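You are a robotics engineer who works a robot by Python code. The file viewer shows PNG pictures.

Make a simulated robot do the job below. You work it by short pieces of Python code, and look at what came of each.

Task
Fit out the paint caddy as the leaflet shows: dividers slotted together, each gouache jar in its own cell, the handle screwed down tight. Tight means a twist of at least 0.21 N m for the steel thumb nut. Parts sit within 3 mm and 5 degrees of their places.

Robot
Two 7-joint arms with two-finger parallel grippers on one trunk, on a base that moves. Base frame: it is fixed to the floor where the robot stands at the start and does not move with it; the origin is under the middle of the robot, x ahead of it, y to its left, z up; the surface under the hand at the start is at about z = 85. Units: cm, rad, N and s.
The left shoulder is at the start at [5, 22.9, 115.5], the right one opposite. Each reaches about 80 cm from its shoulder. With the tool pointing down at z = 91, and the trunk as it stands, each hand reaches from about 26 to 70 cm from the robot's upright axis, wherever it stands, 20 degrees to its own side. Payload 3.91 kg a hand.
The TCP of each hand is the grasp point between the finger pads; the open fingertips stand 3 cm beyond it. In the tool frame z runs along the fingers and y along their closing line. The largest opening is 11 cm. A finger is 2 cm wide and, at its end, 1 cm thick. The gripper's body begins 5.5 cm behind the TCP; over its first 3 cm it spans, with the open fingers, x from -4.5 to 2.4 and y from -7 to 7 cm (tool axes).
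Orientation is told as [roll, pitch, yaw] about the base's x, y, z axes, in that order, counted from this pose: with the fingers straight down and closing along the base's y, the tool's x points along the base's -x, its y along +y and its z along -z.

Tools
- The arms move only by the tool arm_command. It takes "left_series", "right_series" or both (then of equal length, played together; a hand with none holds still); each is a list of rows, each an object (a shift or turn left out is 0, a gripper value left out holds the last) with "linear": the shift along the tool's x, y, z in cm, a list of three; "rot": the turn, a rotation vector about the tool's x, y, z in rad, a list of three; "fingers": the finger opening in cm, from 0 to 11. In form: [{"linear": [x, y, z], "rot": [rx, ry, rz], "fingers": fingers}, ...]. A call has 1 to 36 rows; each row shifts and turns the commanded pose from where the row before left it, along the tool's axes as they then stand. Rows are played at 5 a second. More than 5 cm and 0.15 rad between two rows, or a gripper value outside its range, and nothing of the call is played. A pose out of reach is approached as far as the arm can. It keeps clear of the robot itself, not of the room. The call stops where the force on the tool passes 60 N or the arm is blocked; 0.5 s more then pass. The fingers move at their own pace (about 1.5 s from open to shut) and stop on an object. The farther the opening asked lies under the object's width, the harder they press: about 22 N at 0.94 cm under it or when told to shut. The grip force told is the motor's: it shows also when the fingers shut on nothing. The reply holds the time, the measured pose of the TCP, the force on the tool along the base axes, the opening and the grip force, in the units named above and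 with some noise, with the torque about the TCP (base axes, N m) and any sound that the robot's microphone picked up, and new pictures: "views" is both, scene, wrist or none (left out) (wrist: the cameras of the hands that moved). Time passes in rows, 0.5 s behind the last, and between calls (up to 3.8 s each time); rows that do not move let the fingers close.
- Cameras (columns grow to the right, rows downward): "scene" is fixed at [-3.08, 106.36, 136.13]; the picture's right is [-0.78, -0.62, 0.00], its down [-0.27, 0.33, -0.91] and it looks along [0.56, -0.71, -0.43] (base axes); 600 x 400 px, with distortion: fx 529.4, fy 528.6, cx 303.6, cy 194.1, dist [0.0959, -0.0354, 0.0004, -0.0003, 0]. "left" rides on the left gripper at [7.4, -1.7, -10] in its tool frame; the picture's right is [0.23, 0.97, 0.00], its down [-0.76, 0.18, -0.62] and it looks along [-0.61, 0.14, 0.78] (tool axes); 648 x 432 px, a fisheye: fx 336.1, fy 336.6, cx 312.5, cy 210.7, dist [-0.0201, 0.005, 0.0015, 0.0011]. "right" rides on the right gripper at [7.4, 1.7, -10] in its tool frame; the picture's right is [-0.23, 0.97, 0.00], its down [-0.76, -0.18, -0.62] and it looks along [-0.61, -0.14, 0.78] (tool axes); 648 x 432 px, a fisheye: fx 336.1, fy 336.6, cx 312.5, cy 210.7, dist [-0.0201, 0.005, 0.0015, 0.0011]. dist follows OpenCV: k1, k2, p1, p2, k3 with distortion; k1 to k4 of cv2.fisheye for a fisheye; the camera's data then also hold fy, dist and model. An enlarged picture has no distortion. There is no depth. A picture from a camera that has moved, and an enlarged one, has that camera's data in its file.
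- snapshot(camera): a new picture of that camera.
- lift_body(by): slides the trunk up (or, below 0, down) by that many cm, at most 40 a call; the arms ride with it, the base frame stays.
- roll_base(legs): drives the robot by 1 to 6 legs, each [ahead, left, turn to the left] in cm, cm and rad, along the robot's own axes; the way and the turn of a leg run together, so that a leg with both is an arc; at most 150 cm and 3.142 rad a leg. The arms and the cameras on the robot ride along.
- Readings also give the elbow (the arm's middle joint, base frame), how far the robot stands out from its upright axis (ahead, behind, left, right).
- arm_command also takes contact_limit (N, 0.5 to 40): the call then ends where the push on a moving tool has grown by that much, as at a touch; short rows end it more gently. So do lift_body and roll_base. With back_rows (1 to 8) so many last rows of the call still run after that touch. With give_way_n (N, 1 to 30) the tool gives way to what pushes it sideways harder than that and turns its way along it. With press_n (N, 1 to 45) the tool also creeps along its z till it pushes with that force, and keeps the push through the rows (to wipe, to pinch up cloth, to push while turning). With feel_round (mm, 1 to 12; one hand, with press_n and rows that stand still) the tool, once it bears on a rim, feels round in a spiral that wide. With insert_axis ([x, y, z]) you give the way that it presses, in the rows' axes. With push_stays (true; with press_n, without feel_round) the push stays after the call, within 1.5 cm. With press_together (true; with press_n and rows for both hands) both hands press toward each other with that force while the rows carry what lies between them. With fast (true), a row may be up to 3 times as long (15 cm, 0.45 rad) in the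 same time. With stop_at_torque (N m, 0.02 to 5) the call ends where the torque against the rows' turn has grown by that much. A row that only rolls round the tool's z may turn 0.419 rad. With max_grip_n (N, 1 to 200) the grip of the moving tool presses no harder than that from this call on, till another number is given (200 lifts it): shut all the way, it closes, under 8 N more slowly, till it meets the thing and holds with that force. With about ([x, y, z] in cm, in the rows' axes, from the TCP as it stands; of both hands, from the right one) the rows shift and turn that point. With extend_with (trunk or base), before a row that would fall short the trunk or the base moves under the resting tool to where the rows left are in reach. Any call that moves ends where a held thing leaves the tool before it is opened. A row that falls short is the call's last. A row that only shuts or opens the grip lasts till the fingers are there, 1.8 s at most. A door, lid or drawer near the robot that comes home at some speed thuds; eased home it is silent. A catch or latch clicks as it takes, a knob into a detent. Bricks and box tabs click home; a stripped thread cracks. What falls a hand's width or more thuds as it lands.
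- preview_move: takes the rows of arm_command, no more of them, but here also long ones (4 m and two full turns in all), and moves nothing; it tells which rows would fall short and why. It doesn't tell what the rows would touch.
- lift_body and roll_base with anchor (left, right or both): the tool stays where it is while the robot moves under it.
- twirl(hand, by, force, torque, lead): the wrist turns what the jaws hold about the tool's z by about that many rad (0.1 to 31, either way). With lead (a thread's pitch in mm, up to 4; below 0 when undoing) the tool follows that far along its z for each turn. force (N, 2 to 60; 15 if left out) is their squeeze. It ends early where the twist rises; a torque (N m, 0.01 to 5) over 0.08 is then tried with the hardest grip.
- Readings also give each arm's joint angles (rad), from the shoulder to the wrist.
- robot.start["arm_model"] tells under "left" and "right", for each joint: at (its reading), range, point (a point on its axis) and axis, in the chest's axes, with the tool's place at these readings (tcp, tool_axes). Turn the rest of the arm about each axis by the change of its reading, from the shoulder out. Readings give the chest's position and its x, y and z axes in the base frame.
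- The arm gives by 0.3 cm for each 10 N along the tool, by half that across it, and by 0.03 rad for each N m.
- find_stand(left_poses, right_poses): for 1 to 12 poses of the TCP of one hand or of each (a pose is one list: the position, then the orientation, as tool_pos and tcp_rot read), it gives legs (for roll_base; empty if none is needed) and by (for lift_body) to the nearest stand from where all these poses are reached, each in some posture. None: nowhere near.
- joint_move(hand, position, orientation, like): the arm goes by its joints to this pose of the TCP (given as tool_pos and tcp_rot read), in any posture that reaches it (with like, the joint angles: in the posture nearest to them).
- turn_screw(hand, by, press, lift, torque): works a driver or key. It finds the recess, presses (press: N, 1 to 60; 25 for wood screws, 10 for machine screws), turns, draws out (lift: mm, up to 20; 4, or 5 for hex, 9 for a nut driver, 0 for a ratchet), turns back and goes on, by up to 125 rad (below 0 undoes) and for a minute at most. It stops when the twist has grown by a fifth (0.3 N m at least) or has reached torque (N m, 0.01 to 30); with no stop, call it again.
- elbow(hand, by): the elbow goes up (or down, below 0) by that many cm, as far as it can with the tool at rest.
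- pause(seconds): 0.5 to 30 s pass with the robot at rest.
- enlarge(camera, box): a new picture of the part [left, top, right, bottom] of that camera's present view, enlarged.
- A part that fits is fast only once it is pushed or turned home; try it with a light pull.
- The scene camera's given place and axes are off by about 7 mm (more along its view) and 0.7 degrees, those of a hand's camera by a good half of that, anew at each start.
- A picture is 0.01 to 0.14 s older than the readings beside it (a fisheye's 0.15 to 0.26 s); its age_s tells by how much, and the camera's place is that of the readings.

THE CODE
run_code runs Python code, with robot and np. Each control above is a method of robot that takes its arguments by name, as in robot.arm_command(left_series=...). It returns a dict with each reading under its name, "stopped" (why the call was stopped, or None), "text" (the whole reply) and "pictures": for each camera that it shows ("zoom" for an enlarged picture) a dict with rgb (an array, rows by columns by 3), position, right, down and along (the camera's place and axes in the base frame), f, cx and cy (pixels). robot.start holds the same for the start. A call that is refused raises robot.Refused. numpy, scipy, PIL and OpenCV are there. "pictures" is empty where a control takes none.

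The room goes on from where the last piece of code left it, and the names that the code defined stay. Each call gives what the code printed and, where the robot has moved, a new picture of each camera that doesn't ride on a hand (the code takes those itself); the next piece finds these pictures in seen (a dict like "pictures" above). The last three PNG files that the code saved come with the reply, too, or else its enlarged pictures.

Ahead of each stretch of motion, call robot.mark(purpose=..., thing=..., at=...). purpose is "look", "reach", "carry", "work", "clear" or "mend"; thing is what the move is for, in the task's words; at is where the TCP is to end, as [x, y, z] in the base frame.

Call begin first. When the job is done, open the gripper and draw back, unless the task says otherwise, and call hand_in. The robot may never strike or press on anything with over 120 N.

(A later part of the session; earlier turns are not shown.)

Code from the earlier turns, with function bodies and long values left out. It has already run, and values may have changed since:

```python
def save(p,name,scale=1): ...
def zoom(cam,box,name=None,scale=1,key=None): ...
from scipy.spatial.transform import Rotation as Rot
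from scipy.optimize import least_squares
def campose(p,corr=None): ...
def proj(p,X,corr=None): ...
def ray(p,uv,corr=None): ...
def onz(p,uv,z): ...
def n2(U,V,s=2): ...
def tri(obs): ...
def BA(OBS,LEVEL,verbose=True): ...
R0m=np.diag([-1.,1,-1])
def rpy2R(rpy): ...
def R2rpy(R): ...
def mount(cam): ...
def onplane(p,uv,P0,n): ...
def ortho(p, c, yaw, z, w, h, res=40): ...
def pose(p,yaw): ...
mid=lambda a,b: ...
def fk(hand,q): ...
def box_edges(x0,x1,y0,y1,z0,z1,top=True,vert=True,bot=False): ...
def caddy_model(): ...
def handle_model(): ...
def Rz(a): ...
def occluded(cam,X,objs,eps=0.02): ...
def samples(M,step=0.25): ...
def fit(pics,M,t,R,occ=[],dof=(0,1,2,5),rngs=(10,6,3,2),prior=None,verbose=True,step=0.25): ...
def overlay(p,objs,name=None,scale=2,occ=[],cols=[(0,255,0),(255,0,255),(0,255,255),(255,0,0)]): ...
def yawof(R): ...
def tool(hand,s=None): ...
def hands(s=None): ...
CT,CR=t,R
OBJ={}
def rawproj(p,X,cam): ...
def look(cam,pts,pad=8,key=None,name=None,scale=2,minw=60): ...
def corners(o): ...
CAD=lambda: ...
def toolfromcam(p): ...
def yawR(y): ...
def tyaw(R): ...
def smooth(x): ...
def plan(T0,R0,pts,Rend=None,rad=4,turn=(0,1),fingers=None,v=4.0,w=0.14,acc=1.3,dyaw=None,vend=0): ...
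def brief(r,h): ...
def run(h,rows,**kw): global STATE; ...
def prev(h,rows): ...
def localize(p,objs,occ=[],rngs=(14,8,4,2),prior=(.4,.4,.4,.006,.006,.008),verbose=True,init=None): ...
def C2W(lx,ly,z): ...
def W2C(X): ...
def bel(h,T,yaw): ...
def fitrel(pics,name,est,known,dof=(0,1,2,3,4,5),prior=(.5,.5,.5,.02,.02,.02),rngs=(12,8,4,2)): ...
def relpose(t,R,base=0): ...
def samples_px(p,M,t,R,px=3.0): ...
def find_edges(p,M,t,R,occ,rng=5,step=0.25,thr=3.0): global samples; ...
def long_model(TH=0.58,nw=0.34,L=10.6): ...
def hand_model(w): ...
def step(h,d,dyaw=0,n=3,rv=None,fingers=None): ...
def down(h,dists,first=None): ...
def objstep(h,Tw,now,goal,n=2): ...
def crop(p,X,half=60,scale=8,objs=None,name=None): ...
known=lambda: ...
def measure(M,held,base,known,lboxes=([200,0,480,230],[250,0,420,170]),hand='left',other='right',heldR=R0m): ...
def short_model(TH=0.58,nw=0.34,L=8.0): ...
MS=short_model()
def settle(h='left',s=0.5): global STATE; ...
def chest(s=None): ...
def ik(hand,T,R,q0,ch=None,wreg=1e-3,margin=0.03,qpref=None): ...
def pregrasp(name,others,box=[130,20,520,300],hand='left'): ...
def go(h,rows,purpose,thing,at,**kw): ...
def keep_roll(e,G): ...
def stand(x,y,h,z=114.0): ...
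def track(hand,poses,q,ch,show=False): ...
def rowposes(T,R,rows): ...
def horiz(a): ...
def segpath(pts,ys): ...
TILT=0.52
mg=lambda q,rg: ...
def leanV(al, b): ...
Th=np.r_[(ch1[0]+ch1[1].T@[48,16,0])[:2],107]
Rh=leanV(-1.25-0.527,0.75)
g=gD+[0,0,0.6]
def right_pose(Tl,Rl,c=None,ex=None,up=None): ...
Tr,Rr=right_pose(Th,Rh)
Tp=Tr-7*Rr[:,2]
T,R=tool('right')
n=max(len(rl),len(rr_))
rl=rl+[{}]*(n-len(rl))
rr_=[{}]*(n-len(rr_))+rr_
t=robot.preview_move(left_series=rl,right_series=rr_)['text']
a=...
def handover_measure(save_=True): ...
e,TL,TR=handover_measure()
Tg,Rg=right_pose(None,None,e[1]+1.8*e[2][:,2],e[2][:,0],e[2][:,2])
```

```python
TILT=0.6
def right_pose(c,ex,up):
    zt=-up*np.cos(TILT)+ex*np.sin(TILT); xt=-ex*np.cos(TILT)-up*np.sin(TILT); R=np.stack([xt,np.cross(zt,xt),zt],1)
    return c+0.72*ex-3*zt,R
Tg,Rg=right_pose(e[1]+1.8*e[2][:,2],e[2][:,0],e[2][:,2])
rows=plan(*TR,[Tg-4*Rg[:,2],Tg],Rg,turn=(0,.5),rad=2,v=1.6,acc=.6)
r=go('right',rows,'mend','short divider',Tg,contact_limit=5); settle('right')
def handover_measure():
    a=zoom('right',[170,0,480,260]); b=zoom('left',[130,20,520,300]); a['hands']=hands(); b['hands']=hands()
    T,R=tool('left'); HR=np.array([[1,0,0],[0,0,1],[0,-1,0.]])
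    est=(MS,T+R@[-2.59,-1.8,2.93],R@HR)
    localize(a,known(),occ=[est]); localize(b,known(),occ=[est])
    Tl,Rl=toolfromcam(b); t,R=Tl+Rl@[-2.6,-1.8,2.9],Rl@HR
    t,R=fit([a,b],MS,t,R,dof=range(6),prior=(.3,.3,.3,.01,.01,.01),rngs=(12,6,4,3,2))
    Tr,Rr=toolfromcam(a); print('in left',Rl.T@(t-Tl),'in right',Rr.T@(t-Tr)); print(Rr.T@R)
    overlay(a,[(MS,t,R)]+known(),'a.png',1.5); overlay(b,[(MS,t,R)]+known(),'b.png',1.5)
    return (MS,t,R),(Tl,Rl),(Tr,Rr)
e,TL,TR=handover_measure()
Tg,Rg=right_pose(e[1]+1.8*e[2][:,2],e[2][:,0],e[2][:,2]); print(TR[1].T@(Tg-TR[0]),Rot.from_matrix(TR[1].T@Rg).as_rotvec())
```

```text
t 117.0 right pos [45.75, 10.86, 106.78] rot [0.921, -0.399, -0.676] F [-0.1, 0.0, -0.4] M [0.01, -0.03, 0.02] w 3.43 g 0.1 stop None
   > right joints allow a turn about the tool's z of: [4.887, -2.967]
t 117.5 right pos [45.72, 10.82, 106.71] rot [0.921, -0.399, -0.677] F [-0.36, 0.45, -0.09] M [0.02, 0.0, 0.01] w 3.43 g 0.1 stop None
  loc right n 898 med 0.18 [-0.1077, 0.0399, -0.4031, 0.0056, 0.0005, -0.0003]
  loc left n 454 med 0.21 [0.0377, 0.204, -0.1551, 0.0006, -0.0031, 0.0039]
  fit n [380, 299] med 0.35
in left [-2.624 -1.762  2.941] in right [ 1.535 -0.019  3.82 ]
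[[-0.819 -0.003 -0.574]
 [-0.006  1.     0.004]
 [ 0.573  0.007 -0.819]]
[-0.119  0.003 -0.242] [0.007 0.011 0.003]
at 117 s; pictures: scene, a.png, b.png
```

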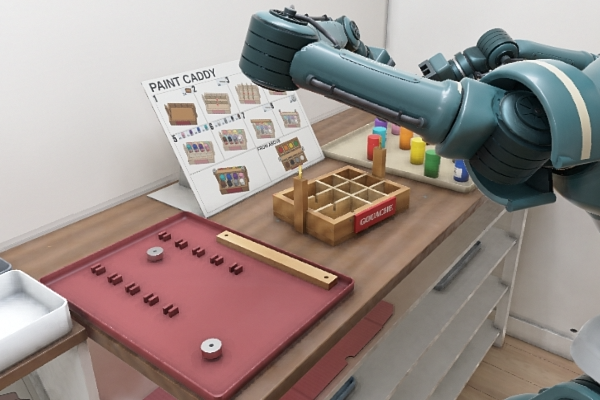

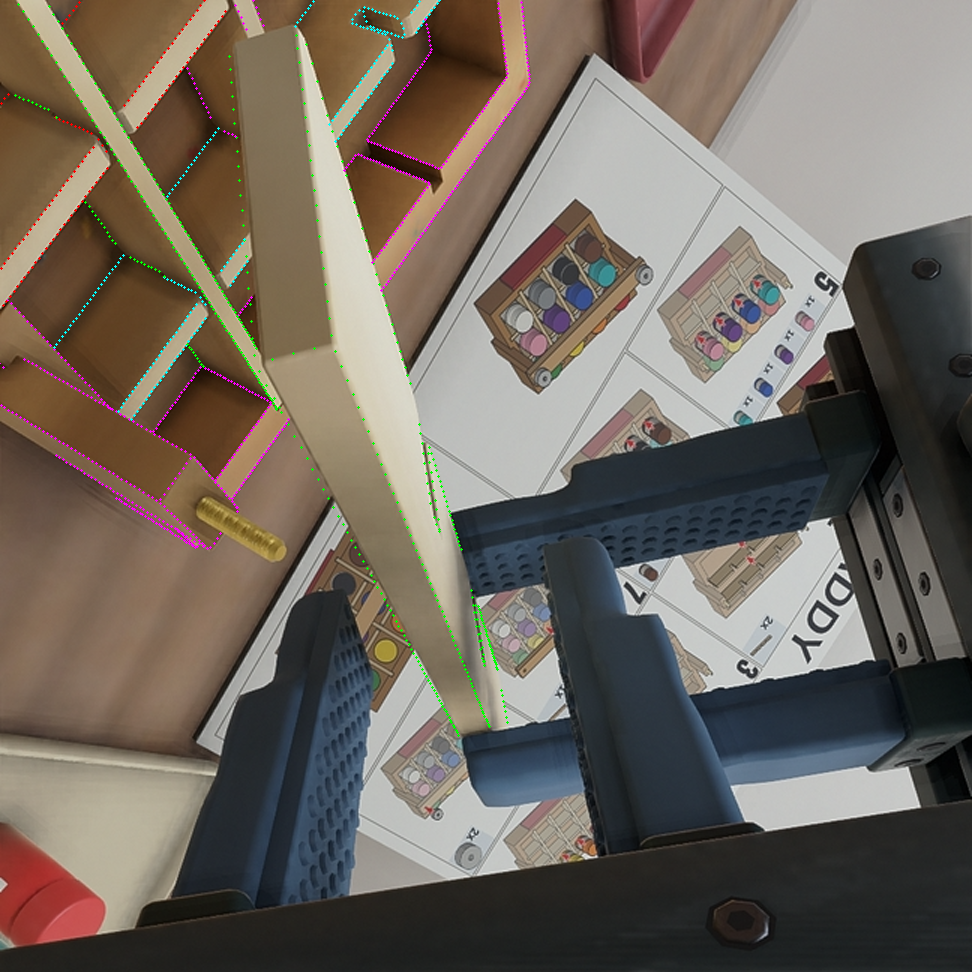

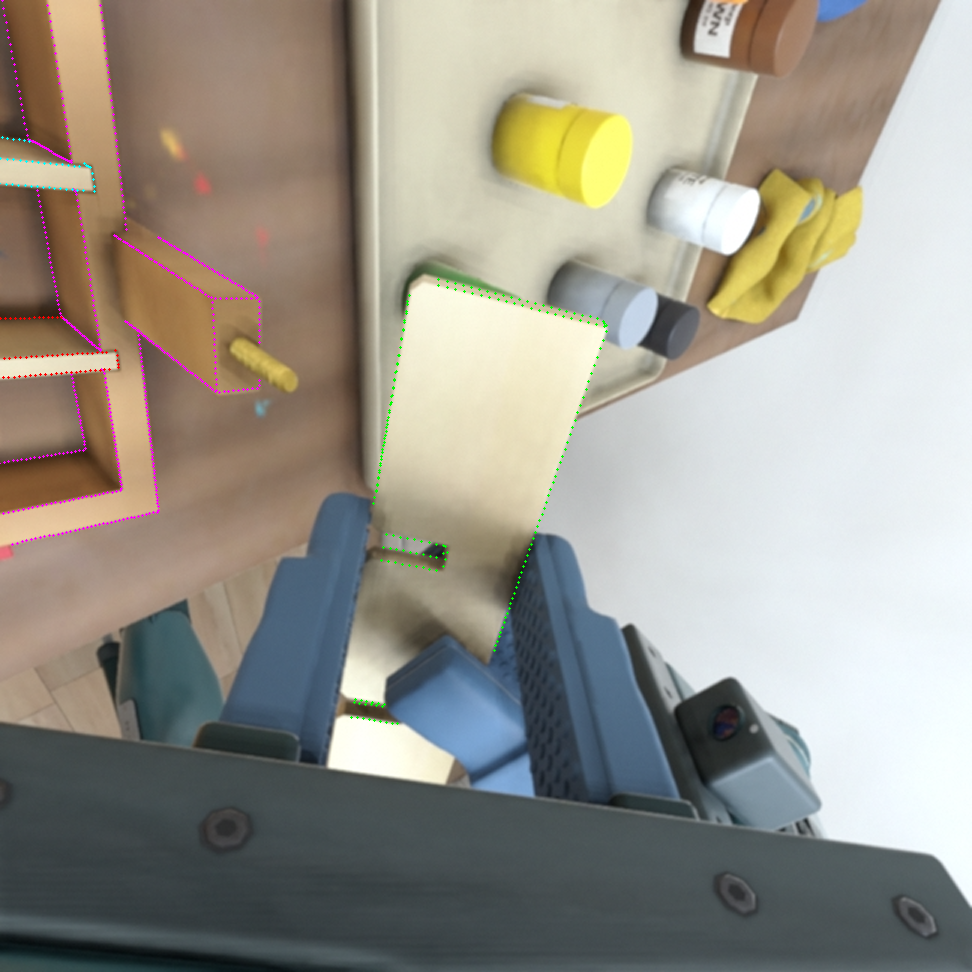

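```python
r=run('right',[{'linear':[-0.08,0,-0.12],'fingers':1.6},{'fingers':0.0},{}]); brief(r,'left')
assert 0.4<r['right_width']<0.7
robot.mark(purpose='clear',thing='short divider',at=(TL[0]-3*TL[1][:,2]).round(1).tolist())
r=run('left',[{'fingers':5.0},{'linear':[0,0,-0.6]},{'linear':[0,0,-1.2]},{'linear':[0,0,-1.2]}]); settle('right')
a=zoom('right',[170,0,480,260],'a.png',1.5); b=zoom('left',[130,20,520,300],'b.png',1.5)
```

```text
t 118.5 right pos [45.69, 10.67, 106.7] rot [0.919, -0.399, -0.677] F [1.74, 1.57, 0.41] M [-0.04, 0.06, -0.05] w 0.55 g 22.0 stop None
   > right joints allow a turn about the tool's z of: [4.887, -2.967]
t 118.5 left pos [49.53, 13.66, 107.12] rot [0.75, 0.002, 2.933] F [-1.09, -1.71, -0.09] M [0.05, -0.06, 0.06] w 3.5 g 22.6 stop None
   > right joints allow a turn about the tool's z of: [4.887, -2.967]
t 120.0 left pos [50.14, 15.61, 109.51] rot [0.75, 0.002, 2.935] F [-0.2, -0.8, 0.5] M [0.06, 0.02, 0.04] w 5.03 g 0.0 stop None
   > left joints allow a turn about the tool's z of: [0.698, -5.585]
t 120.5 right pos [45.68, 10.66, 106.69] rot [0.921, -0.399, -0.677] F [-0.06, -0.11, -0.1] M [0.05, -0.01, -0.02] w 0.54 g 22.1 stop None
at 121 s; pictures: scene, a.png, b.png
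```

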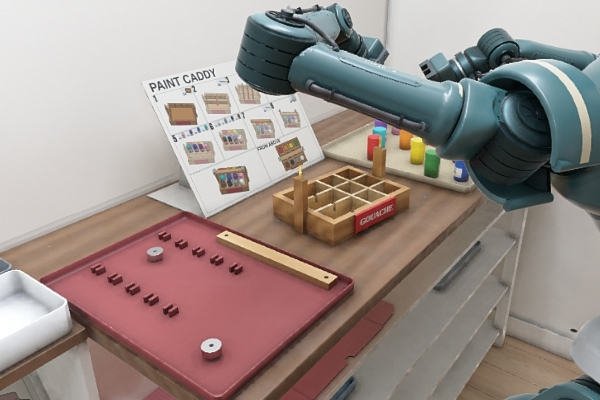

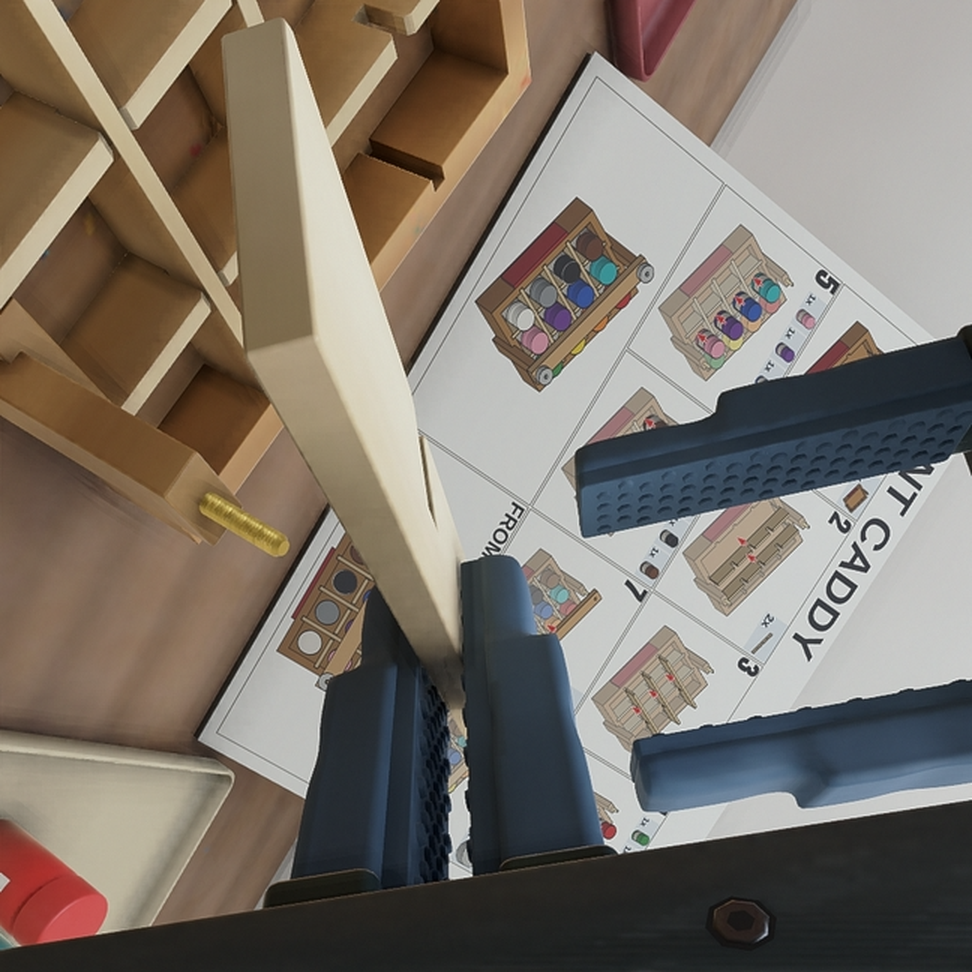

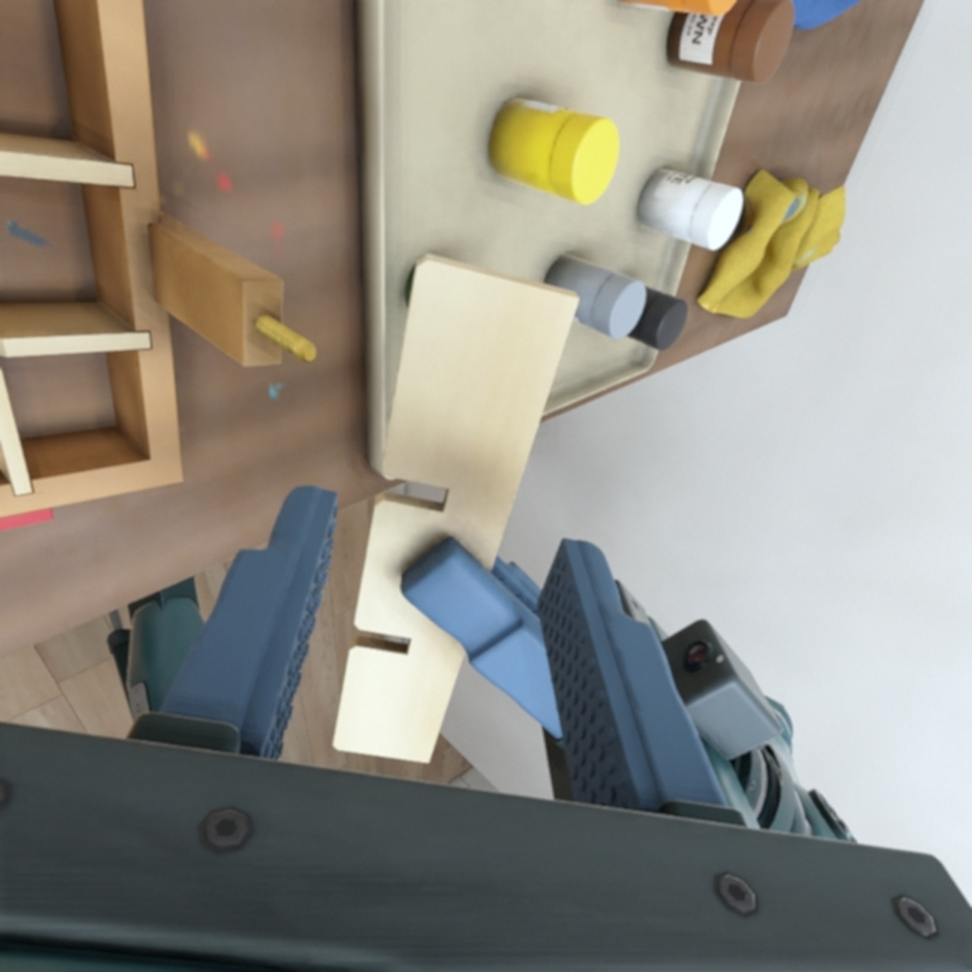

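```python
a['hands']=hands(); b['hands']=hands()
localize(a,known(),occ=[e]); localize(b,known(),occ=[e])
Tr,Rr=toolfromcam(a)
HRr=R0m@Rot.from_rotvec([0,TILT,0]).as_matrix(); print(HRr)
t,R=Tr+Rr@[1.6,0,3.95],Rr@HRr
t,R=fit([a,b],MS,t,R,dof=range(6),prior=(.3,.3,.3,.01,.02,.01),rngs=(16,10,6,4,3,2))
HELD=Rr.T@(t-Tr); HRr=Rr.T@R; print(HELD,HRr)
overlay(a,[(MS,t,R)],'a.png',1.5); overlay(b,[(MS,t,R)],'b.png',1.5)
def indiv(p): return HRr.T@(np.array(p)-HELD)
print('tip corners',indiv([1,0,3]),indiv([-1,0,3]),'rail',indiv([-2.4,0,-5.5]),indiv([2.4,0,-5.5]))
for x in (1,-1):
    p0,p1=indiv([x,0,3]),indiv([x,0,0]); s=(3.6-p0[2])/(p1[2]-p0[2]); print('finger side at top edge',p0+s*(p1-p0))
```

```text
loc right n 534 med 0.52 [-0.4951, 0.4809, -1.5728, 0.0034, -0.0444, -0.0215]
  loc left n 548 med 0.21 [0.1079, 0.1415, -0.3302, 0.0008, -0.0028, 0.0017]
[[-0.825  0.    -0.565]
 [ 0.     1.     0.   ]
 [ 0.565  0.    -0.825]]
  fit n [180, 349] med 0.24
[1.476 0.022 3.59 ] [[-0.795  0.007 -0.607]
 [-0.002  1.     0.013]
 [ 0.607  0.012 -0.795]]
tip corners [ 0.02  -0.033  0.758] [ 1.609 -0.046  1.972] rail [-2.438 -0.154  9.576] [-6.252 -0.121  6.662]
finger side at top edge [-2.151 -0.074  3.6  ]
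finger side at top edge [ 0.366 -0.07   3.6  ]
at 121 s; pictures: a.png, b.png
```

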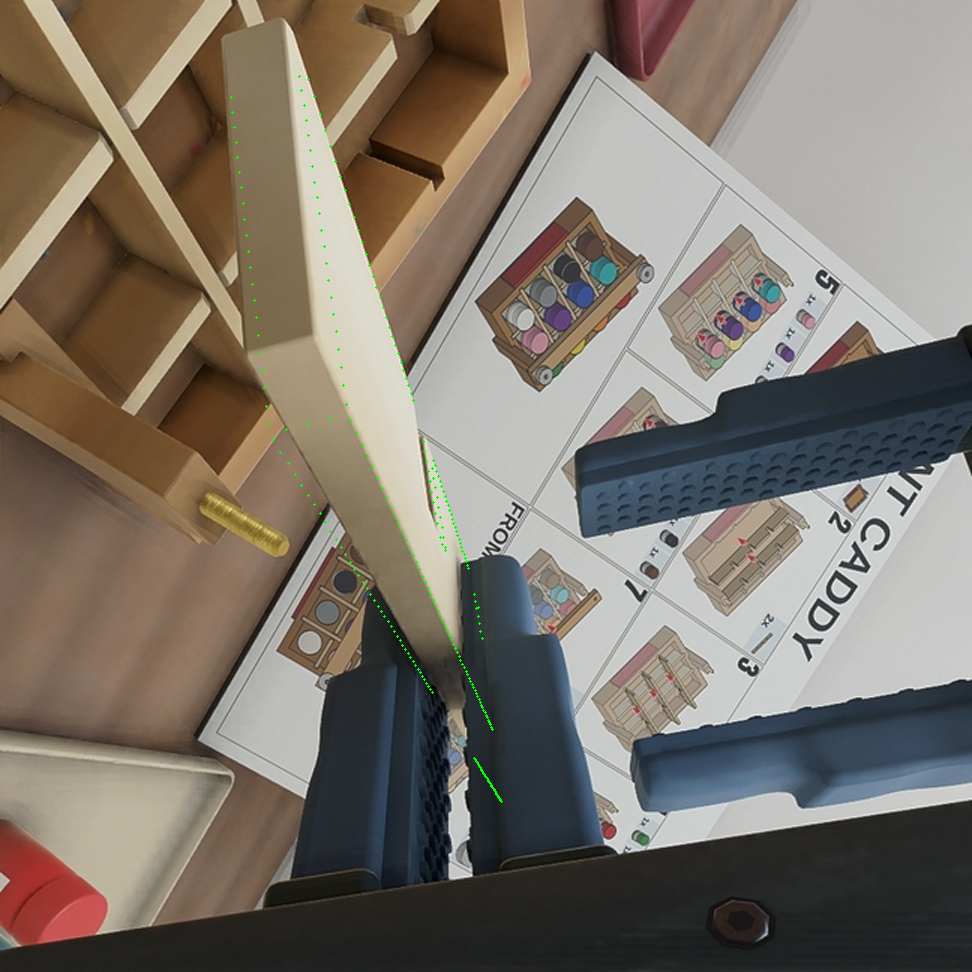

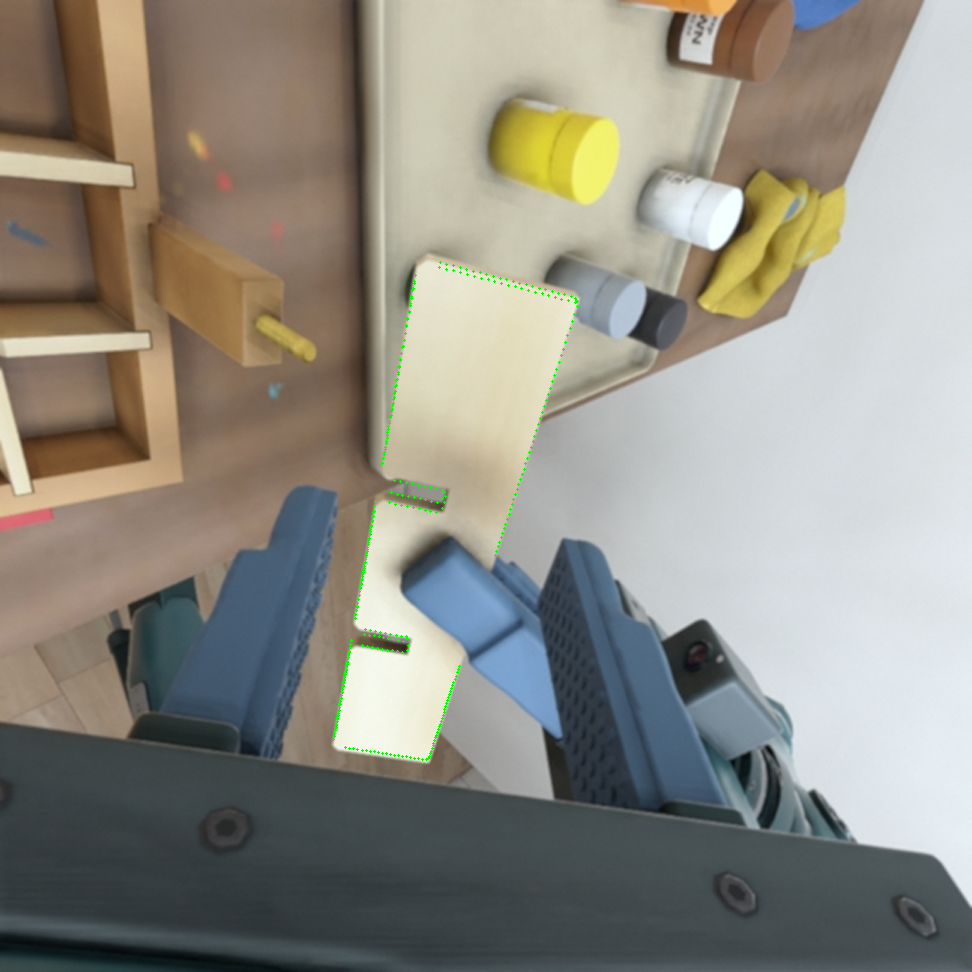

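```python
def rob(r,c): return np.sign(r)*c*np.sqrt(np.log1p((r/c)**2))
def localize(p,objs,occ=[],rngs=(14,8,4,2),prior=(.25,.25,.25,.004,.004,.005),verbose=True,init=None):
    p['dpose']=np.zeros(6) if init is None else np.array(init,float)
    for rng in rngs:
        F=[]
        for i,(M,t,R) in enumerate(objs):
            X,q,n=find_edges(p,M,t,R,[o for j,o in enumerate(objs) if j!=i]+occ,rng); F.append((X@R.T+t,q,n))
        X,q,n=[np.concatenate([f[k] for f in F]) for k in range(3)]
        wgt=0.5/max(1,rng/2)
        def f(x):
            p['dpose']=x; return np.r_[wgt*rob(((proj(p,X)-q)*n).sum(1),max(.6,rng/4)),x/np.array(prior)]
        s=least_squares(f,p['dpose'].copy(),x_scale=[1,1,1,.03,.03,.03]); p['dpose']=s.x.copy()
    if verbose: print('  loc',p['cam'],'n',len(X),'med',np.round(np.median(np.abs(s.fun))/wgt,2) if len(X) else None,np.round(s.x,4).tolist())
    return s.x
def fit(pics,M,t,R,occ=[],dof=(0,1,2,5),rngs=(10,6,3,2),prior=None,verbose=True,step=0.25):
    t=np.array(t,float); R=R.copy(); dof=list(dof); t00,R00=t.copy(),R.copy()
    for rng in rngs:
        F=[(p,)+find_edges(p,M,t,R,occ,rng,step) for p in pics]; F=[f for f in F if len(f[1])]; wgt=0.5/max(1,rng/2)
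        def ap(x):
            v=np.zeros(6); v[dof]=x; return t+R@v[:3], R@Rot.from_rotvec(v[3:]).as_matrix()
        def f(x):
            t1,R1=ap(x); r=[wgt*rob(((proj(p,X@R1.T+t1)-q)*n).sum(1),max(.6,rng/4)) for p,X,q,n in F]
            if prior is not None: r.append(np.r_[R00.T@(t1-t00),Rot.from_matrix(R00.T@R1).as_rotvec()]/np.array(prior))
            return np.concatenate(r)
        s=least_squares(f,np.zeros(len(dof)),x_scale=[1 if k<3 else .1 for k in dof]); t,R=ap(s.x)
    if verbose: print('  fit n',[len(f[1]) for f in F],'med',np.round(np.median(np.abs(s.fun))/wgt,2))
    return t,R
e=(MS,t,R)
localize(a,known(),occ=[e],init=[-0.1077,0.04,-0.4,0.0056,0.0005,0],rngs=(6,4,2)); localize(b,known(),occ=[e])
Tr,Rr=toolfromcam(a)
HRr=R0m@Rot.from_rotvec([0,TILT,0]).as_matrix()
t,R=Tr+Rr@[1.6,0,3.95],Rr@HRr
t,R=fit([a,b],MS,t,R,dof=range(6),prior=(.3,.3,.3,.01,.02,.01),rngs=(16,10,6,4,3,2))
HELD=Rr.T@(t-Tr); HRr=Rr.T@R; print(HELD,HRr)
overlay(a,[(MS,t,R)]+known(),'a.png',1.5); overlay(b,[(MS,t,R)],'b.png',1.5)
print('tip corners',indiv([1,0,3]),indiv([-1,0,3]),'rail',indiv([-2.4,0,-5.5]),indiv([2.4,0,-5.5]))
for x in (1,-1):
    p0,p1=indiv([x,0,3]),indiv([x,0,0]); s=(3.6-p0[2])/(p1[2]-p0[2]); print('finger side at top edge',p0+s*(p1-p0))
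```

```text
loc right n 835 med 0.18 [-0.1912, 0.1094, -0.5215, 0.0039, 0.0017, -0.0008]
  loc left n 543 med 0.18 [0.1449, 0.1202, -0.334, 0.0014, -0.0016, 0.0012]
  fit n [328, 393] med 0.24
[ 1.573 -0.018  3.965] [[-0.821  0.002 -0.571]
 [ 0.007  1.    -0.006]
 [ 0.571 -0.009 -0.821]]
tip corners [-0.081  0.026  1.119] [1.561 0.022 2.261] rail [-2.145  0.097 10.038] [-6.085  0.106  7.296]
finger side at top edge [-1.807  0.053  3.6  ]
finger side at top edge [0.629 0.037 3.6  ]
at 121 s; pictures: a.png, b.png
```

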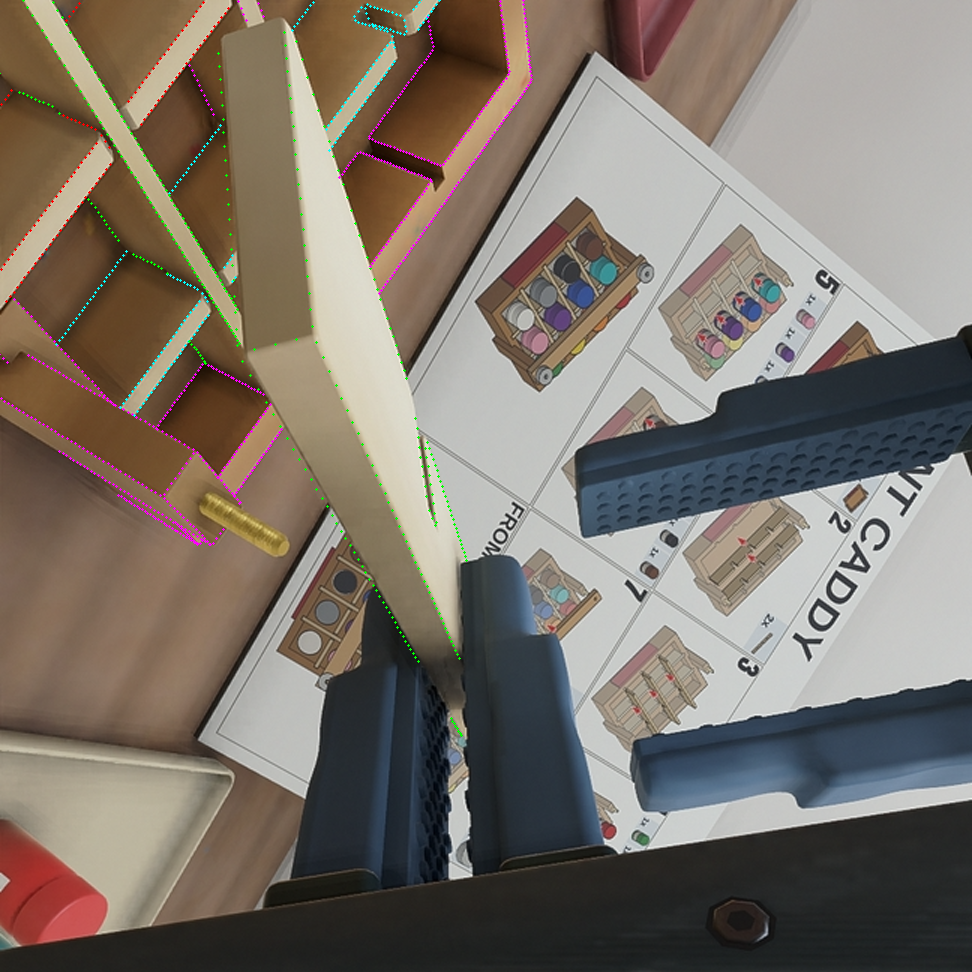

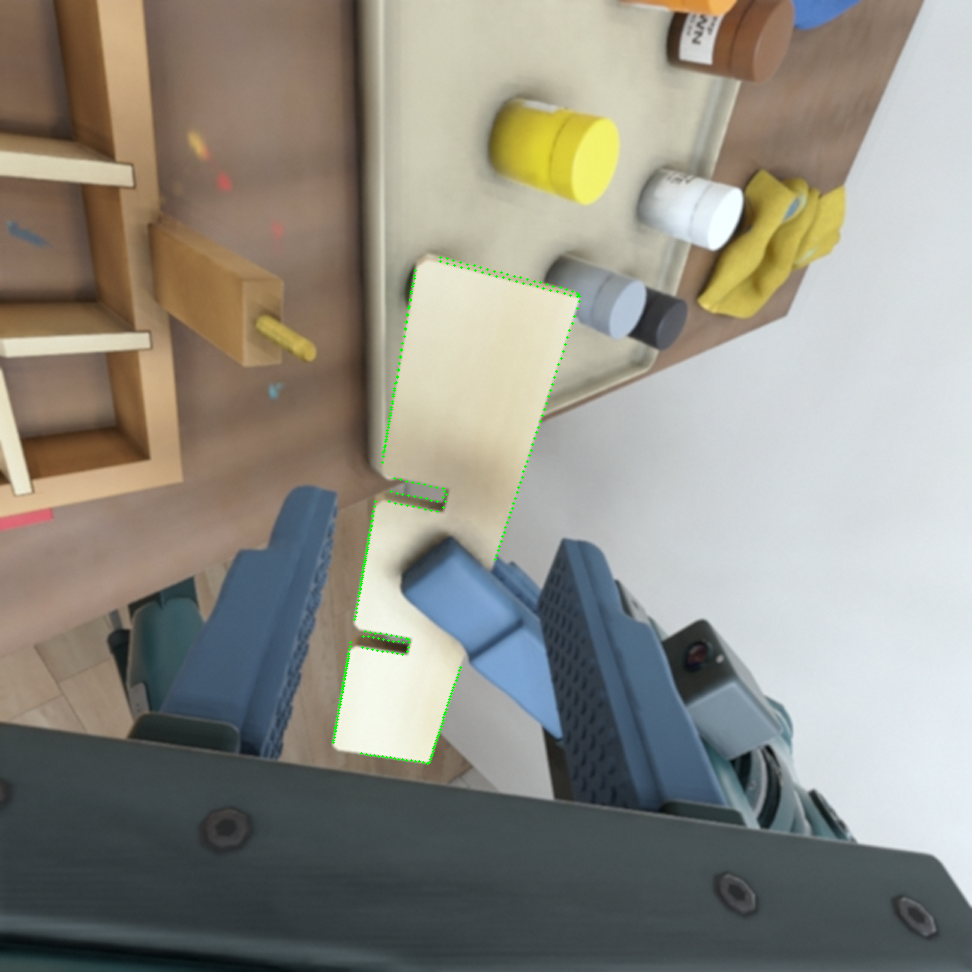

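```python
c1,A1=chest(); h1=np.arctan2(A1[0,1],A1[0,0]); c2=np.array([0,12,c1[2]]); h2=0.52; print(c1,h1)
def s2to1(p): return c1+Rz(h1-h2)@(np.array(p)-c2)
HRr=R0m@Rot.from_rotvec([0,0.607,0]).as_matrix(); HELD=np.array([1.573,0,3.965])
Rg=CR@HRr.T; Tg=C2W(0,5.2,102.5)-Rg@HELD; print(Tg,s2to1(Tg))
T,R=tool('right'); rr_=plan(T,R,[s2to1(Tg)],Rz(h1-h2)@Rg,v=2.6,w=.1,acc=.6)
T,R=tool('left'); Tp=np.r_[(c1+A1.T@[38,30,0])[:2],114]
rl=plan(T,R,[T-5*R[:,2],Tp],yawR(h1-0.6),rad=4,turn=(.1,1))
n=max(len(rl),len(rr_)+2); print(len(rl),len(rr_))
rl=rl+[{}]*(n-len(rl)); rr_=[{}]*(n-len(rr_))+rr_
t=robot.preview_move(left_series=rl,right_series=rr_)['text']; print(t)
assert 'every row' in t
robot.mark(purpose='carry',thing='short divider',at=Tg.round(1).tolist())
r=robot.arm_command(left_series=rl,right_series=rr_); STATE=dict(r); brief(r,'left'); brief(r,'right'); assert r['stopped'] is None and 'out of reach' not in r['text']
def legto(x,y,h):
    c,A=chest(); h0=np.arctan2(A[0,1],A[0,0]); th=h-h0; d=(A@(np.array([x,y,c[2]])-c))[:2]
    V=np.array([[np.sin(th)/th,-(1-np.cos(th))/th],[(1-np.cos(th))/th,np.sin(th)/th]]); l=np.linalg.solve(V,d); return [float(l[0]),float(l[1]),float(th)]
print(legto(0,12,.52))
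r=robot.roll_base(legs=[legto(0,12,.52)]); STATE=dict(r); print(r['text'])
```

```text
[  0.01  23.79 114.27] -0.5266996463356166
[ 52.648  28.593 106.654] [ 40.722 -13.488 106.654]
20 17
every row is in reach
t 124.9 left pos [47.91, 30.65, 113.79] rot [0.002, -0.008, -1.121] F [-0.3, -0.7, -0.6] M [0.0, 0.03, -0.01] w 5.03 g 0.0 stop None
   > left joints allow a turn about the tool's z of: [3.142, -3.142]
   > right joints allow a turn about the tool's z of: [4.363, -1.745]
t 124.9 right pos [40.63, -13.49, 106.78] rot [-0.004, -0.605, -1.201] F [0.6, 0.2, 0.2] M [0.01, -0.02, 0.01] w 0.54 g 21.7 stop None
   > left joints allow a turn about the tool's z of: [3.142, -3.142]
   > right joints allow a turn about the tool's z of: [4.363, -1.745]
[0.06268742485235188, -12.461380111138316, 1.0466996463356166]
time: 127.9
left_tool_pos: [17.3, 57.18, 113.84]
left_tcp_rot: [0.001, -0.008, -0.061]
left_force: [0.2, 0.0, 0.2]
left_torque: [0.05, -0.02, 0.0]
left_width: 5.03
left_grip_force: 0.0
left_joint angles: [-0.234, 2.321, 0.48, 1.901, 2.306, -1.463, -0.03]
left_elbow: [-12.88, 56.81, 134.55]
right_tool_pos: [52.42, 29.49, 106.86]
right_tcp_rot: [-0.006, -0.606, -0.136]
right_force: [-0.3, 0.5, -0.5]
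right_torque: [-0.02, 0.01, -0.01]
right_width: 0.54
right_grip_force: 22.3
right_joint angles: [1.847, 0.377, -1.649, 1.607, -1.895, 1.772, -1.307]
right_elbow: [45.5, 1.44, 121.6]
trunk travel left (down, up): [-35.6, 14.7]
robot x, y, heading: [-0.2, 12.06, 0.54]
stands out: [56.7, 29.5, 52.4, 38.3]
chest position: [0.09, 12.03, 113.64]
chest axes: [[0.8588, 0.5124, 0.0001], [-0.5124, 0.8588, -0.0002], [-0.0002, 0.0001, 1.0]]
at 128 s; pictures: scene
```

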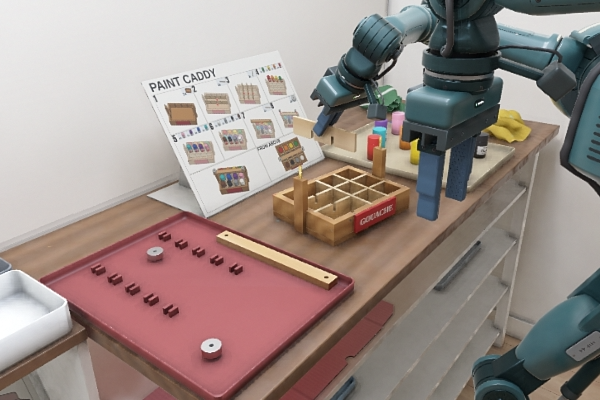

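```python
MS=short_model(TH=0.56)
settle('right')
DP={'right':None,'left':None}
def measureR(M,held,heldR,base,known,lboxes=([170,0,480,260],),other='left',big=(14,8,4,2)):
    T,R=tool('right'); est=(M,T+R@held,R@heldR); ll=[]
    for b in lboxes:
        p=zoom('right',b); p['hands']=hands(); ll.append(p)
    w=look('right',corners(CAD()),pad=2); x=localize(w,known,occ=[est],rngs=big)
    for p in ll: x=localize(p,known,occ=[est],rngs=(4,2),init=x)
    Tw,Rw=toolfromcam(ll[0]); t,R=Tw+Rw@held,Rw@heldR
    t,R=fit(ll,M,t,R,occ=known,dof=(0,1,2,5),prior=(.1,.1,.1,.002,.01,.004),rngs=(8,4,2),verbose=False); a,b=relpose(t,R,base); print('  hand only',a,np.round(b,4).tolist())
    est=(M,t,R)
    ss=[look('scene',np.vstack([corners(est),corners(CAD())]),pad=4),look('scene',corners(est),minw=100,pad=3)]
    x=localize(ss[0],known,occ=[est],rngs=(5,3,2)); ss[1]['dpose']=x.copy()
    t,R=fit(ss+ll,M,t,R,occ=known,dof=(0,1,2,4,5),prior=(.3,.3,.3,.002,.01,.01),rngs=(4,3,2,2)); a,b=relpose(t,R,base); print('REL',a,np.round(b,4).tolist())
    if other:
        rr=look(other,np.vstack([corners((M,t,R)),corners(CAD())]),pad=4); localize(rr,known,occ=[(M,t,R)],rngs=(10,6,4,2)); ss.append(rr)
        t1,R1=fit(ss+ll,M,t,R,occ=known,dof=(0,1,2,4,5),prior=(.3,.3,.3,.002,.01,.01),rngs=(3,2,2)); a,b=relpose(t1,R1,base); print('  with other',a,np.round(b,4).tolist())
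    print('tool',Tw,R2rpy(Rw),'held',Rw.T@(t-Tw),Rot.from_matrix(heldR.T@Rw.T@R).as_rotvec())
    return (M,t,R),ss,ll+[w],(Tw,Rw)
e,ss,ll,TW=measureR(MS,HELD,HRr,0,known(),big=(20,14,8,4,2))
overlay(ss[0],[e]+known(),'a.png',1.5); overlay(ll[0],[e]+known(),'b.png',1.5); overlay(ss[2],[e]+known(),'c.png',1.5);
```

```text
t 128.4 right pos [52.45, 29.44, 106.84] rot [-0.005, -0.605, -0.137] F [-0.09, 0.1, 0.13] M [-0.04, 0.01, 0.02] w 0.54 g 21.5 stop None
  loc right n 1907 med 0.24 [-0.3103, 0.1616, -0.1904, 0.0033, -0.003, 0.0008]
  loc right n 1008 med 0.21 [-0.239, 0.2144, -0.1813, 0.0018, -0.0006, -0.0008]
  hand only [-0.613  6.226 17.46 ] [-0.0074, -0.0007, 0.0231]
  loc scene n 1195 med 0.23 [0.0439, -0.1079, 0.0182, 0.0007, 0.0001, -0.0]
  fit n [218, 311, 368] med 0.28
REL [-0.615  6.195 17.273] [-0.0075, 0.0153, 0.021]
  loc left n 462 med 0.43 [-0.0873, -0.1138, 0.0114, -0.0007, -0.0017, -0.0008]
  fit n [218, 311, 367] med 0.28
  with other [-0.616  6.194 17.272] [-0.0076, 0.0156, 0.0209]
tool [ 52.212  29.709 106.772] [-0.009 -0.608 -0.135] held [ 1.781 -0.022  4.24 ] [-0.     0.016  0.005]
at 128 s; pictures: scene, a.png, b.png, c.png
```

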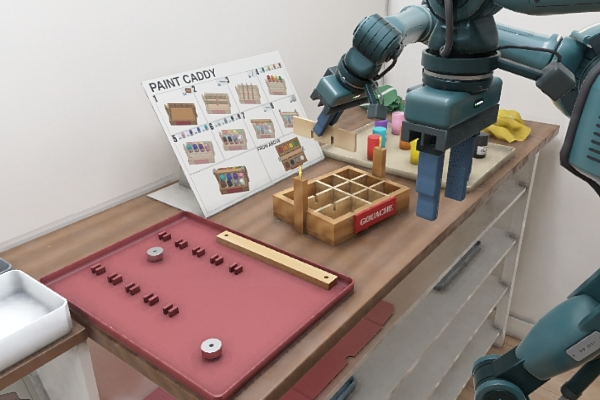

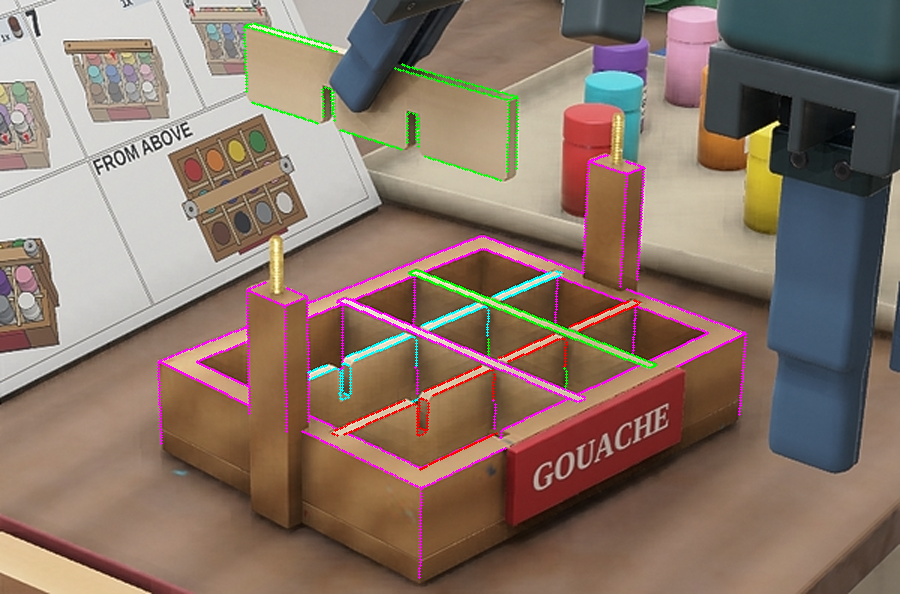

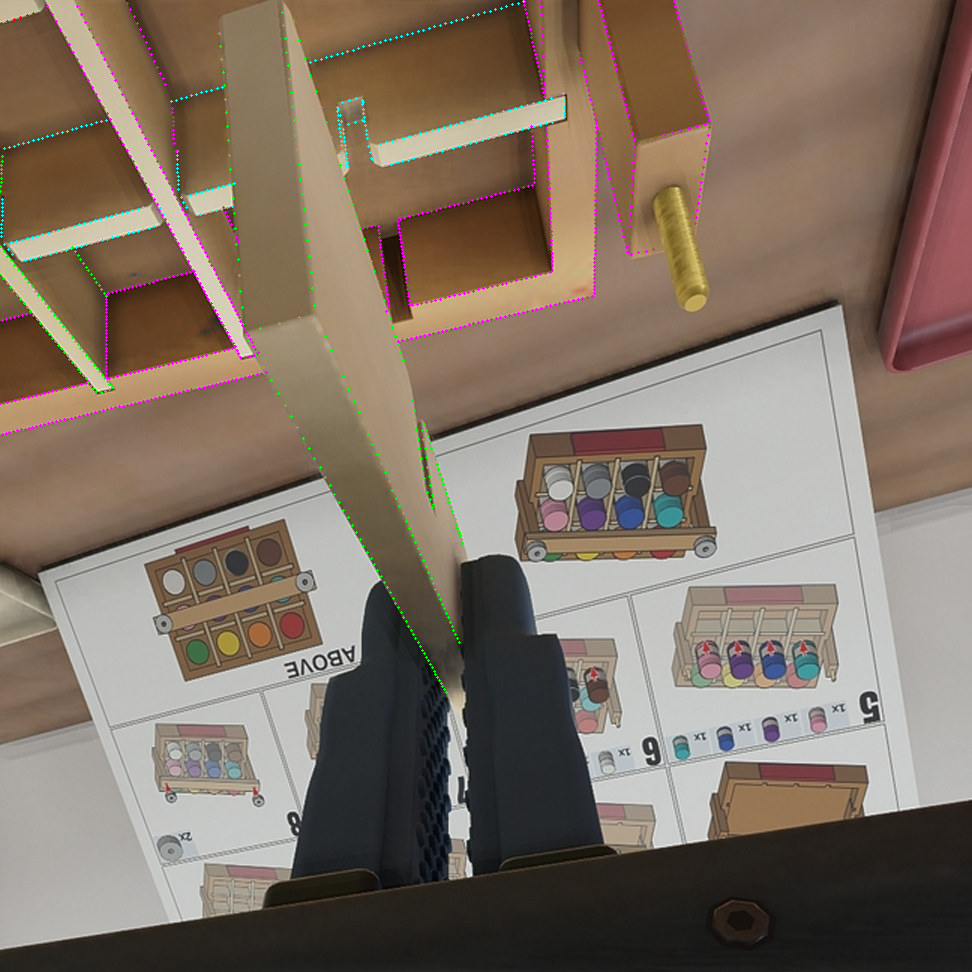

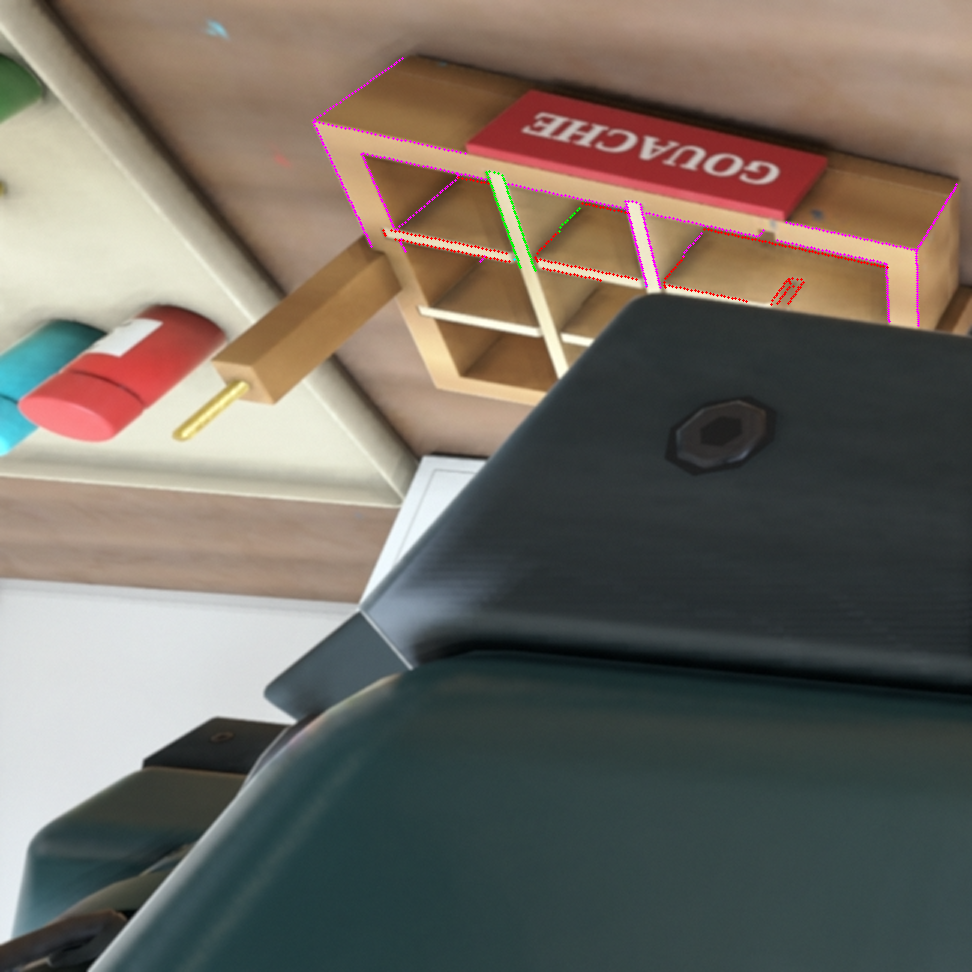

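```python
HELD=TW[1].T@(e[1]-TW[0]); HRr=TW[1].T@e[2]
Rg=CR@HRr.T; Tg=C2W(0,5.2,90.5)-Rg@HELD
rows=plan(*TW,[Tg+[0,0,5],Tg],Rg,turn=(0,.6),rad=3,v=3,acc=.8)
r=go('right',rows,'carry','short divider',Tg); settle('right')
e,ss,ll,TW=measureR(MS,HELD,HRr,0,known(),other=None)
overlay(ss[0],[e]+known(),'a.png',1.5); overlay(ll[0],[e]+known(),'b.png',1.5)
p=zoom('right',[150,0,350,120],'c.png',1.5)
```

```text
t 130.4 right pos [52.88, 28.42, 95.05] rot [0.002, -0.626, -0.161] F [-0.6, 0.2, -0.4] M [-0.01, 0.0, -0.01] w 0.54 g 22.1 stop None
   > right joints allow a turn about the tool's z of: [4.538, -1.92]
t 130.9 right pos [52.9, 28.38, 95.07] rot [0.002, -0.626, -0.159] F [-0.23, -0.33, 0.1] M [-0.01, 0.0, 0.0] w 0.54 g 22.1 stop None
  loc right n 1441 med 0.27 [-0.2434, 0.2178, -0.2578, 0.0012, -0.0014, 0.0014]
  loc right n 1667 med 0.3 [-0.251, 0.2042, -0.3234, 0.0009, -0.0042, 0.0014]
  hand only [-0.006  5.157  5.576] [0.0009, -0.008, 0.0043]
  loc scene n 1121 med 0.31 [0.0018, -0.0928, 0.0078, 0.0007, -0.0003, 0.0002]
  fit n [240, 255, 366] med 0.27
REL [0.089 5.153 5.514] [0.0008, -0.0054, 0.0062]
tool [52.614 28.562 94.972] [ 0.001 -0.631 -0.157] held [ 1.751 -0.017  4.24 ] [-0.     0.003  0.001]
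at 131 s; pictures: scene, a.png, b.png, c.png
```

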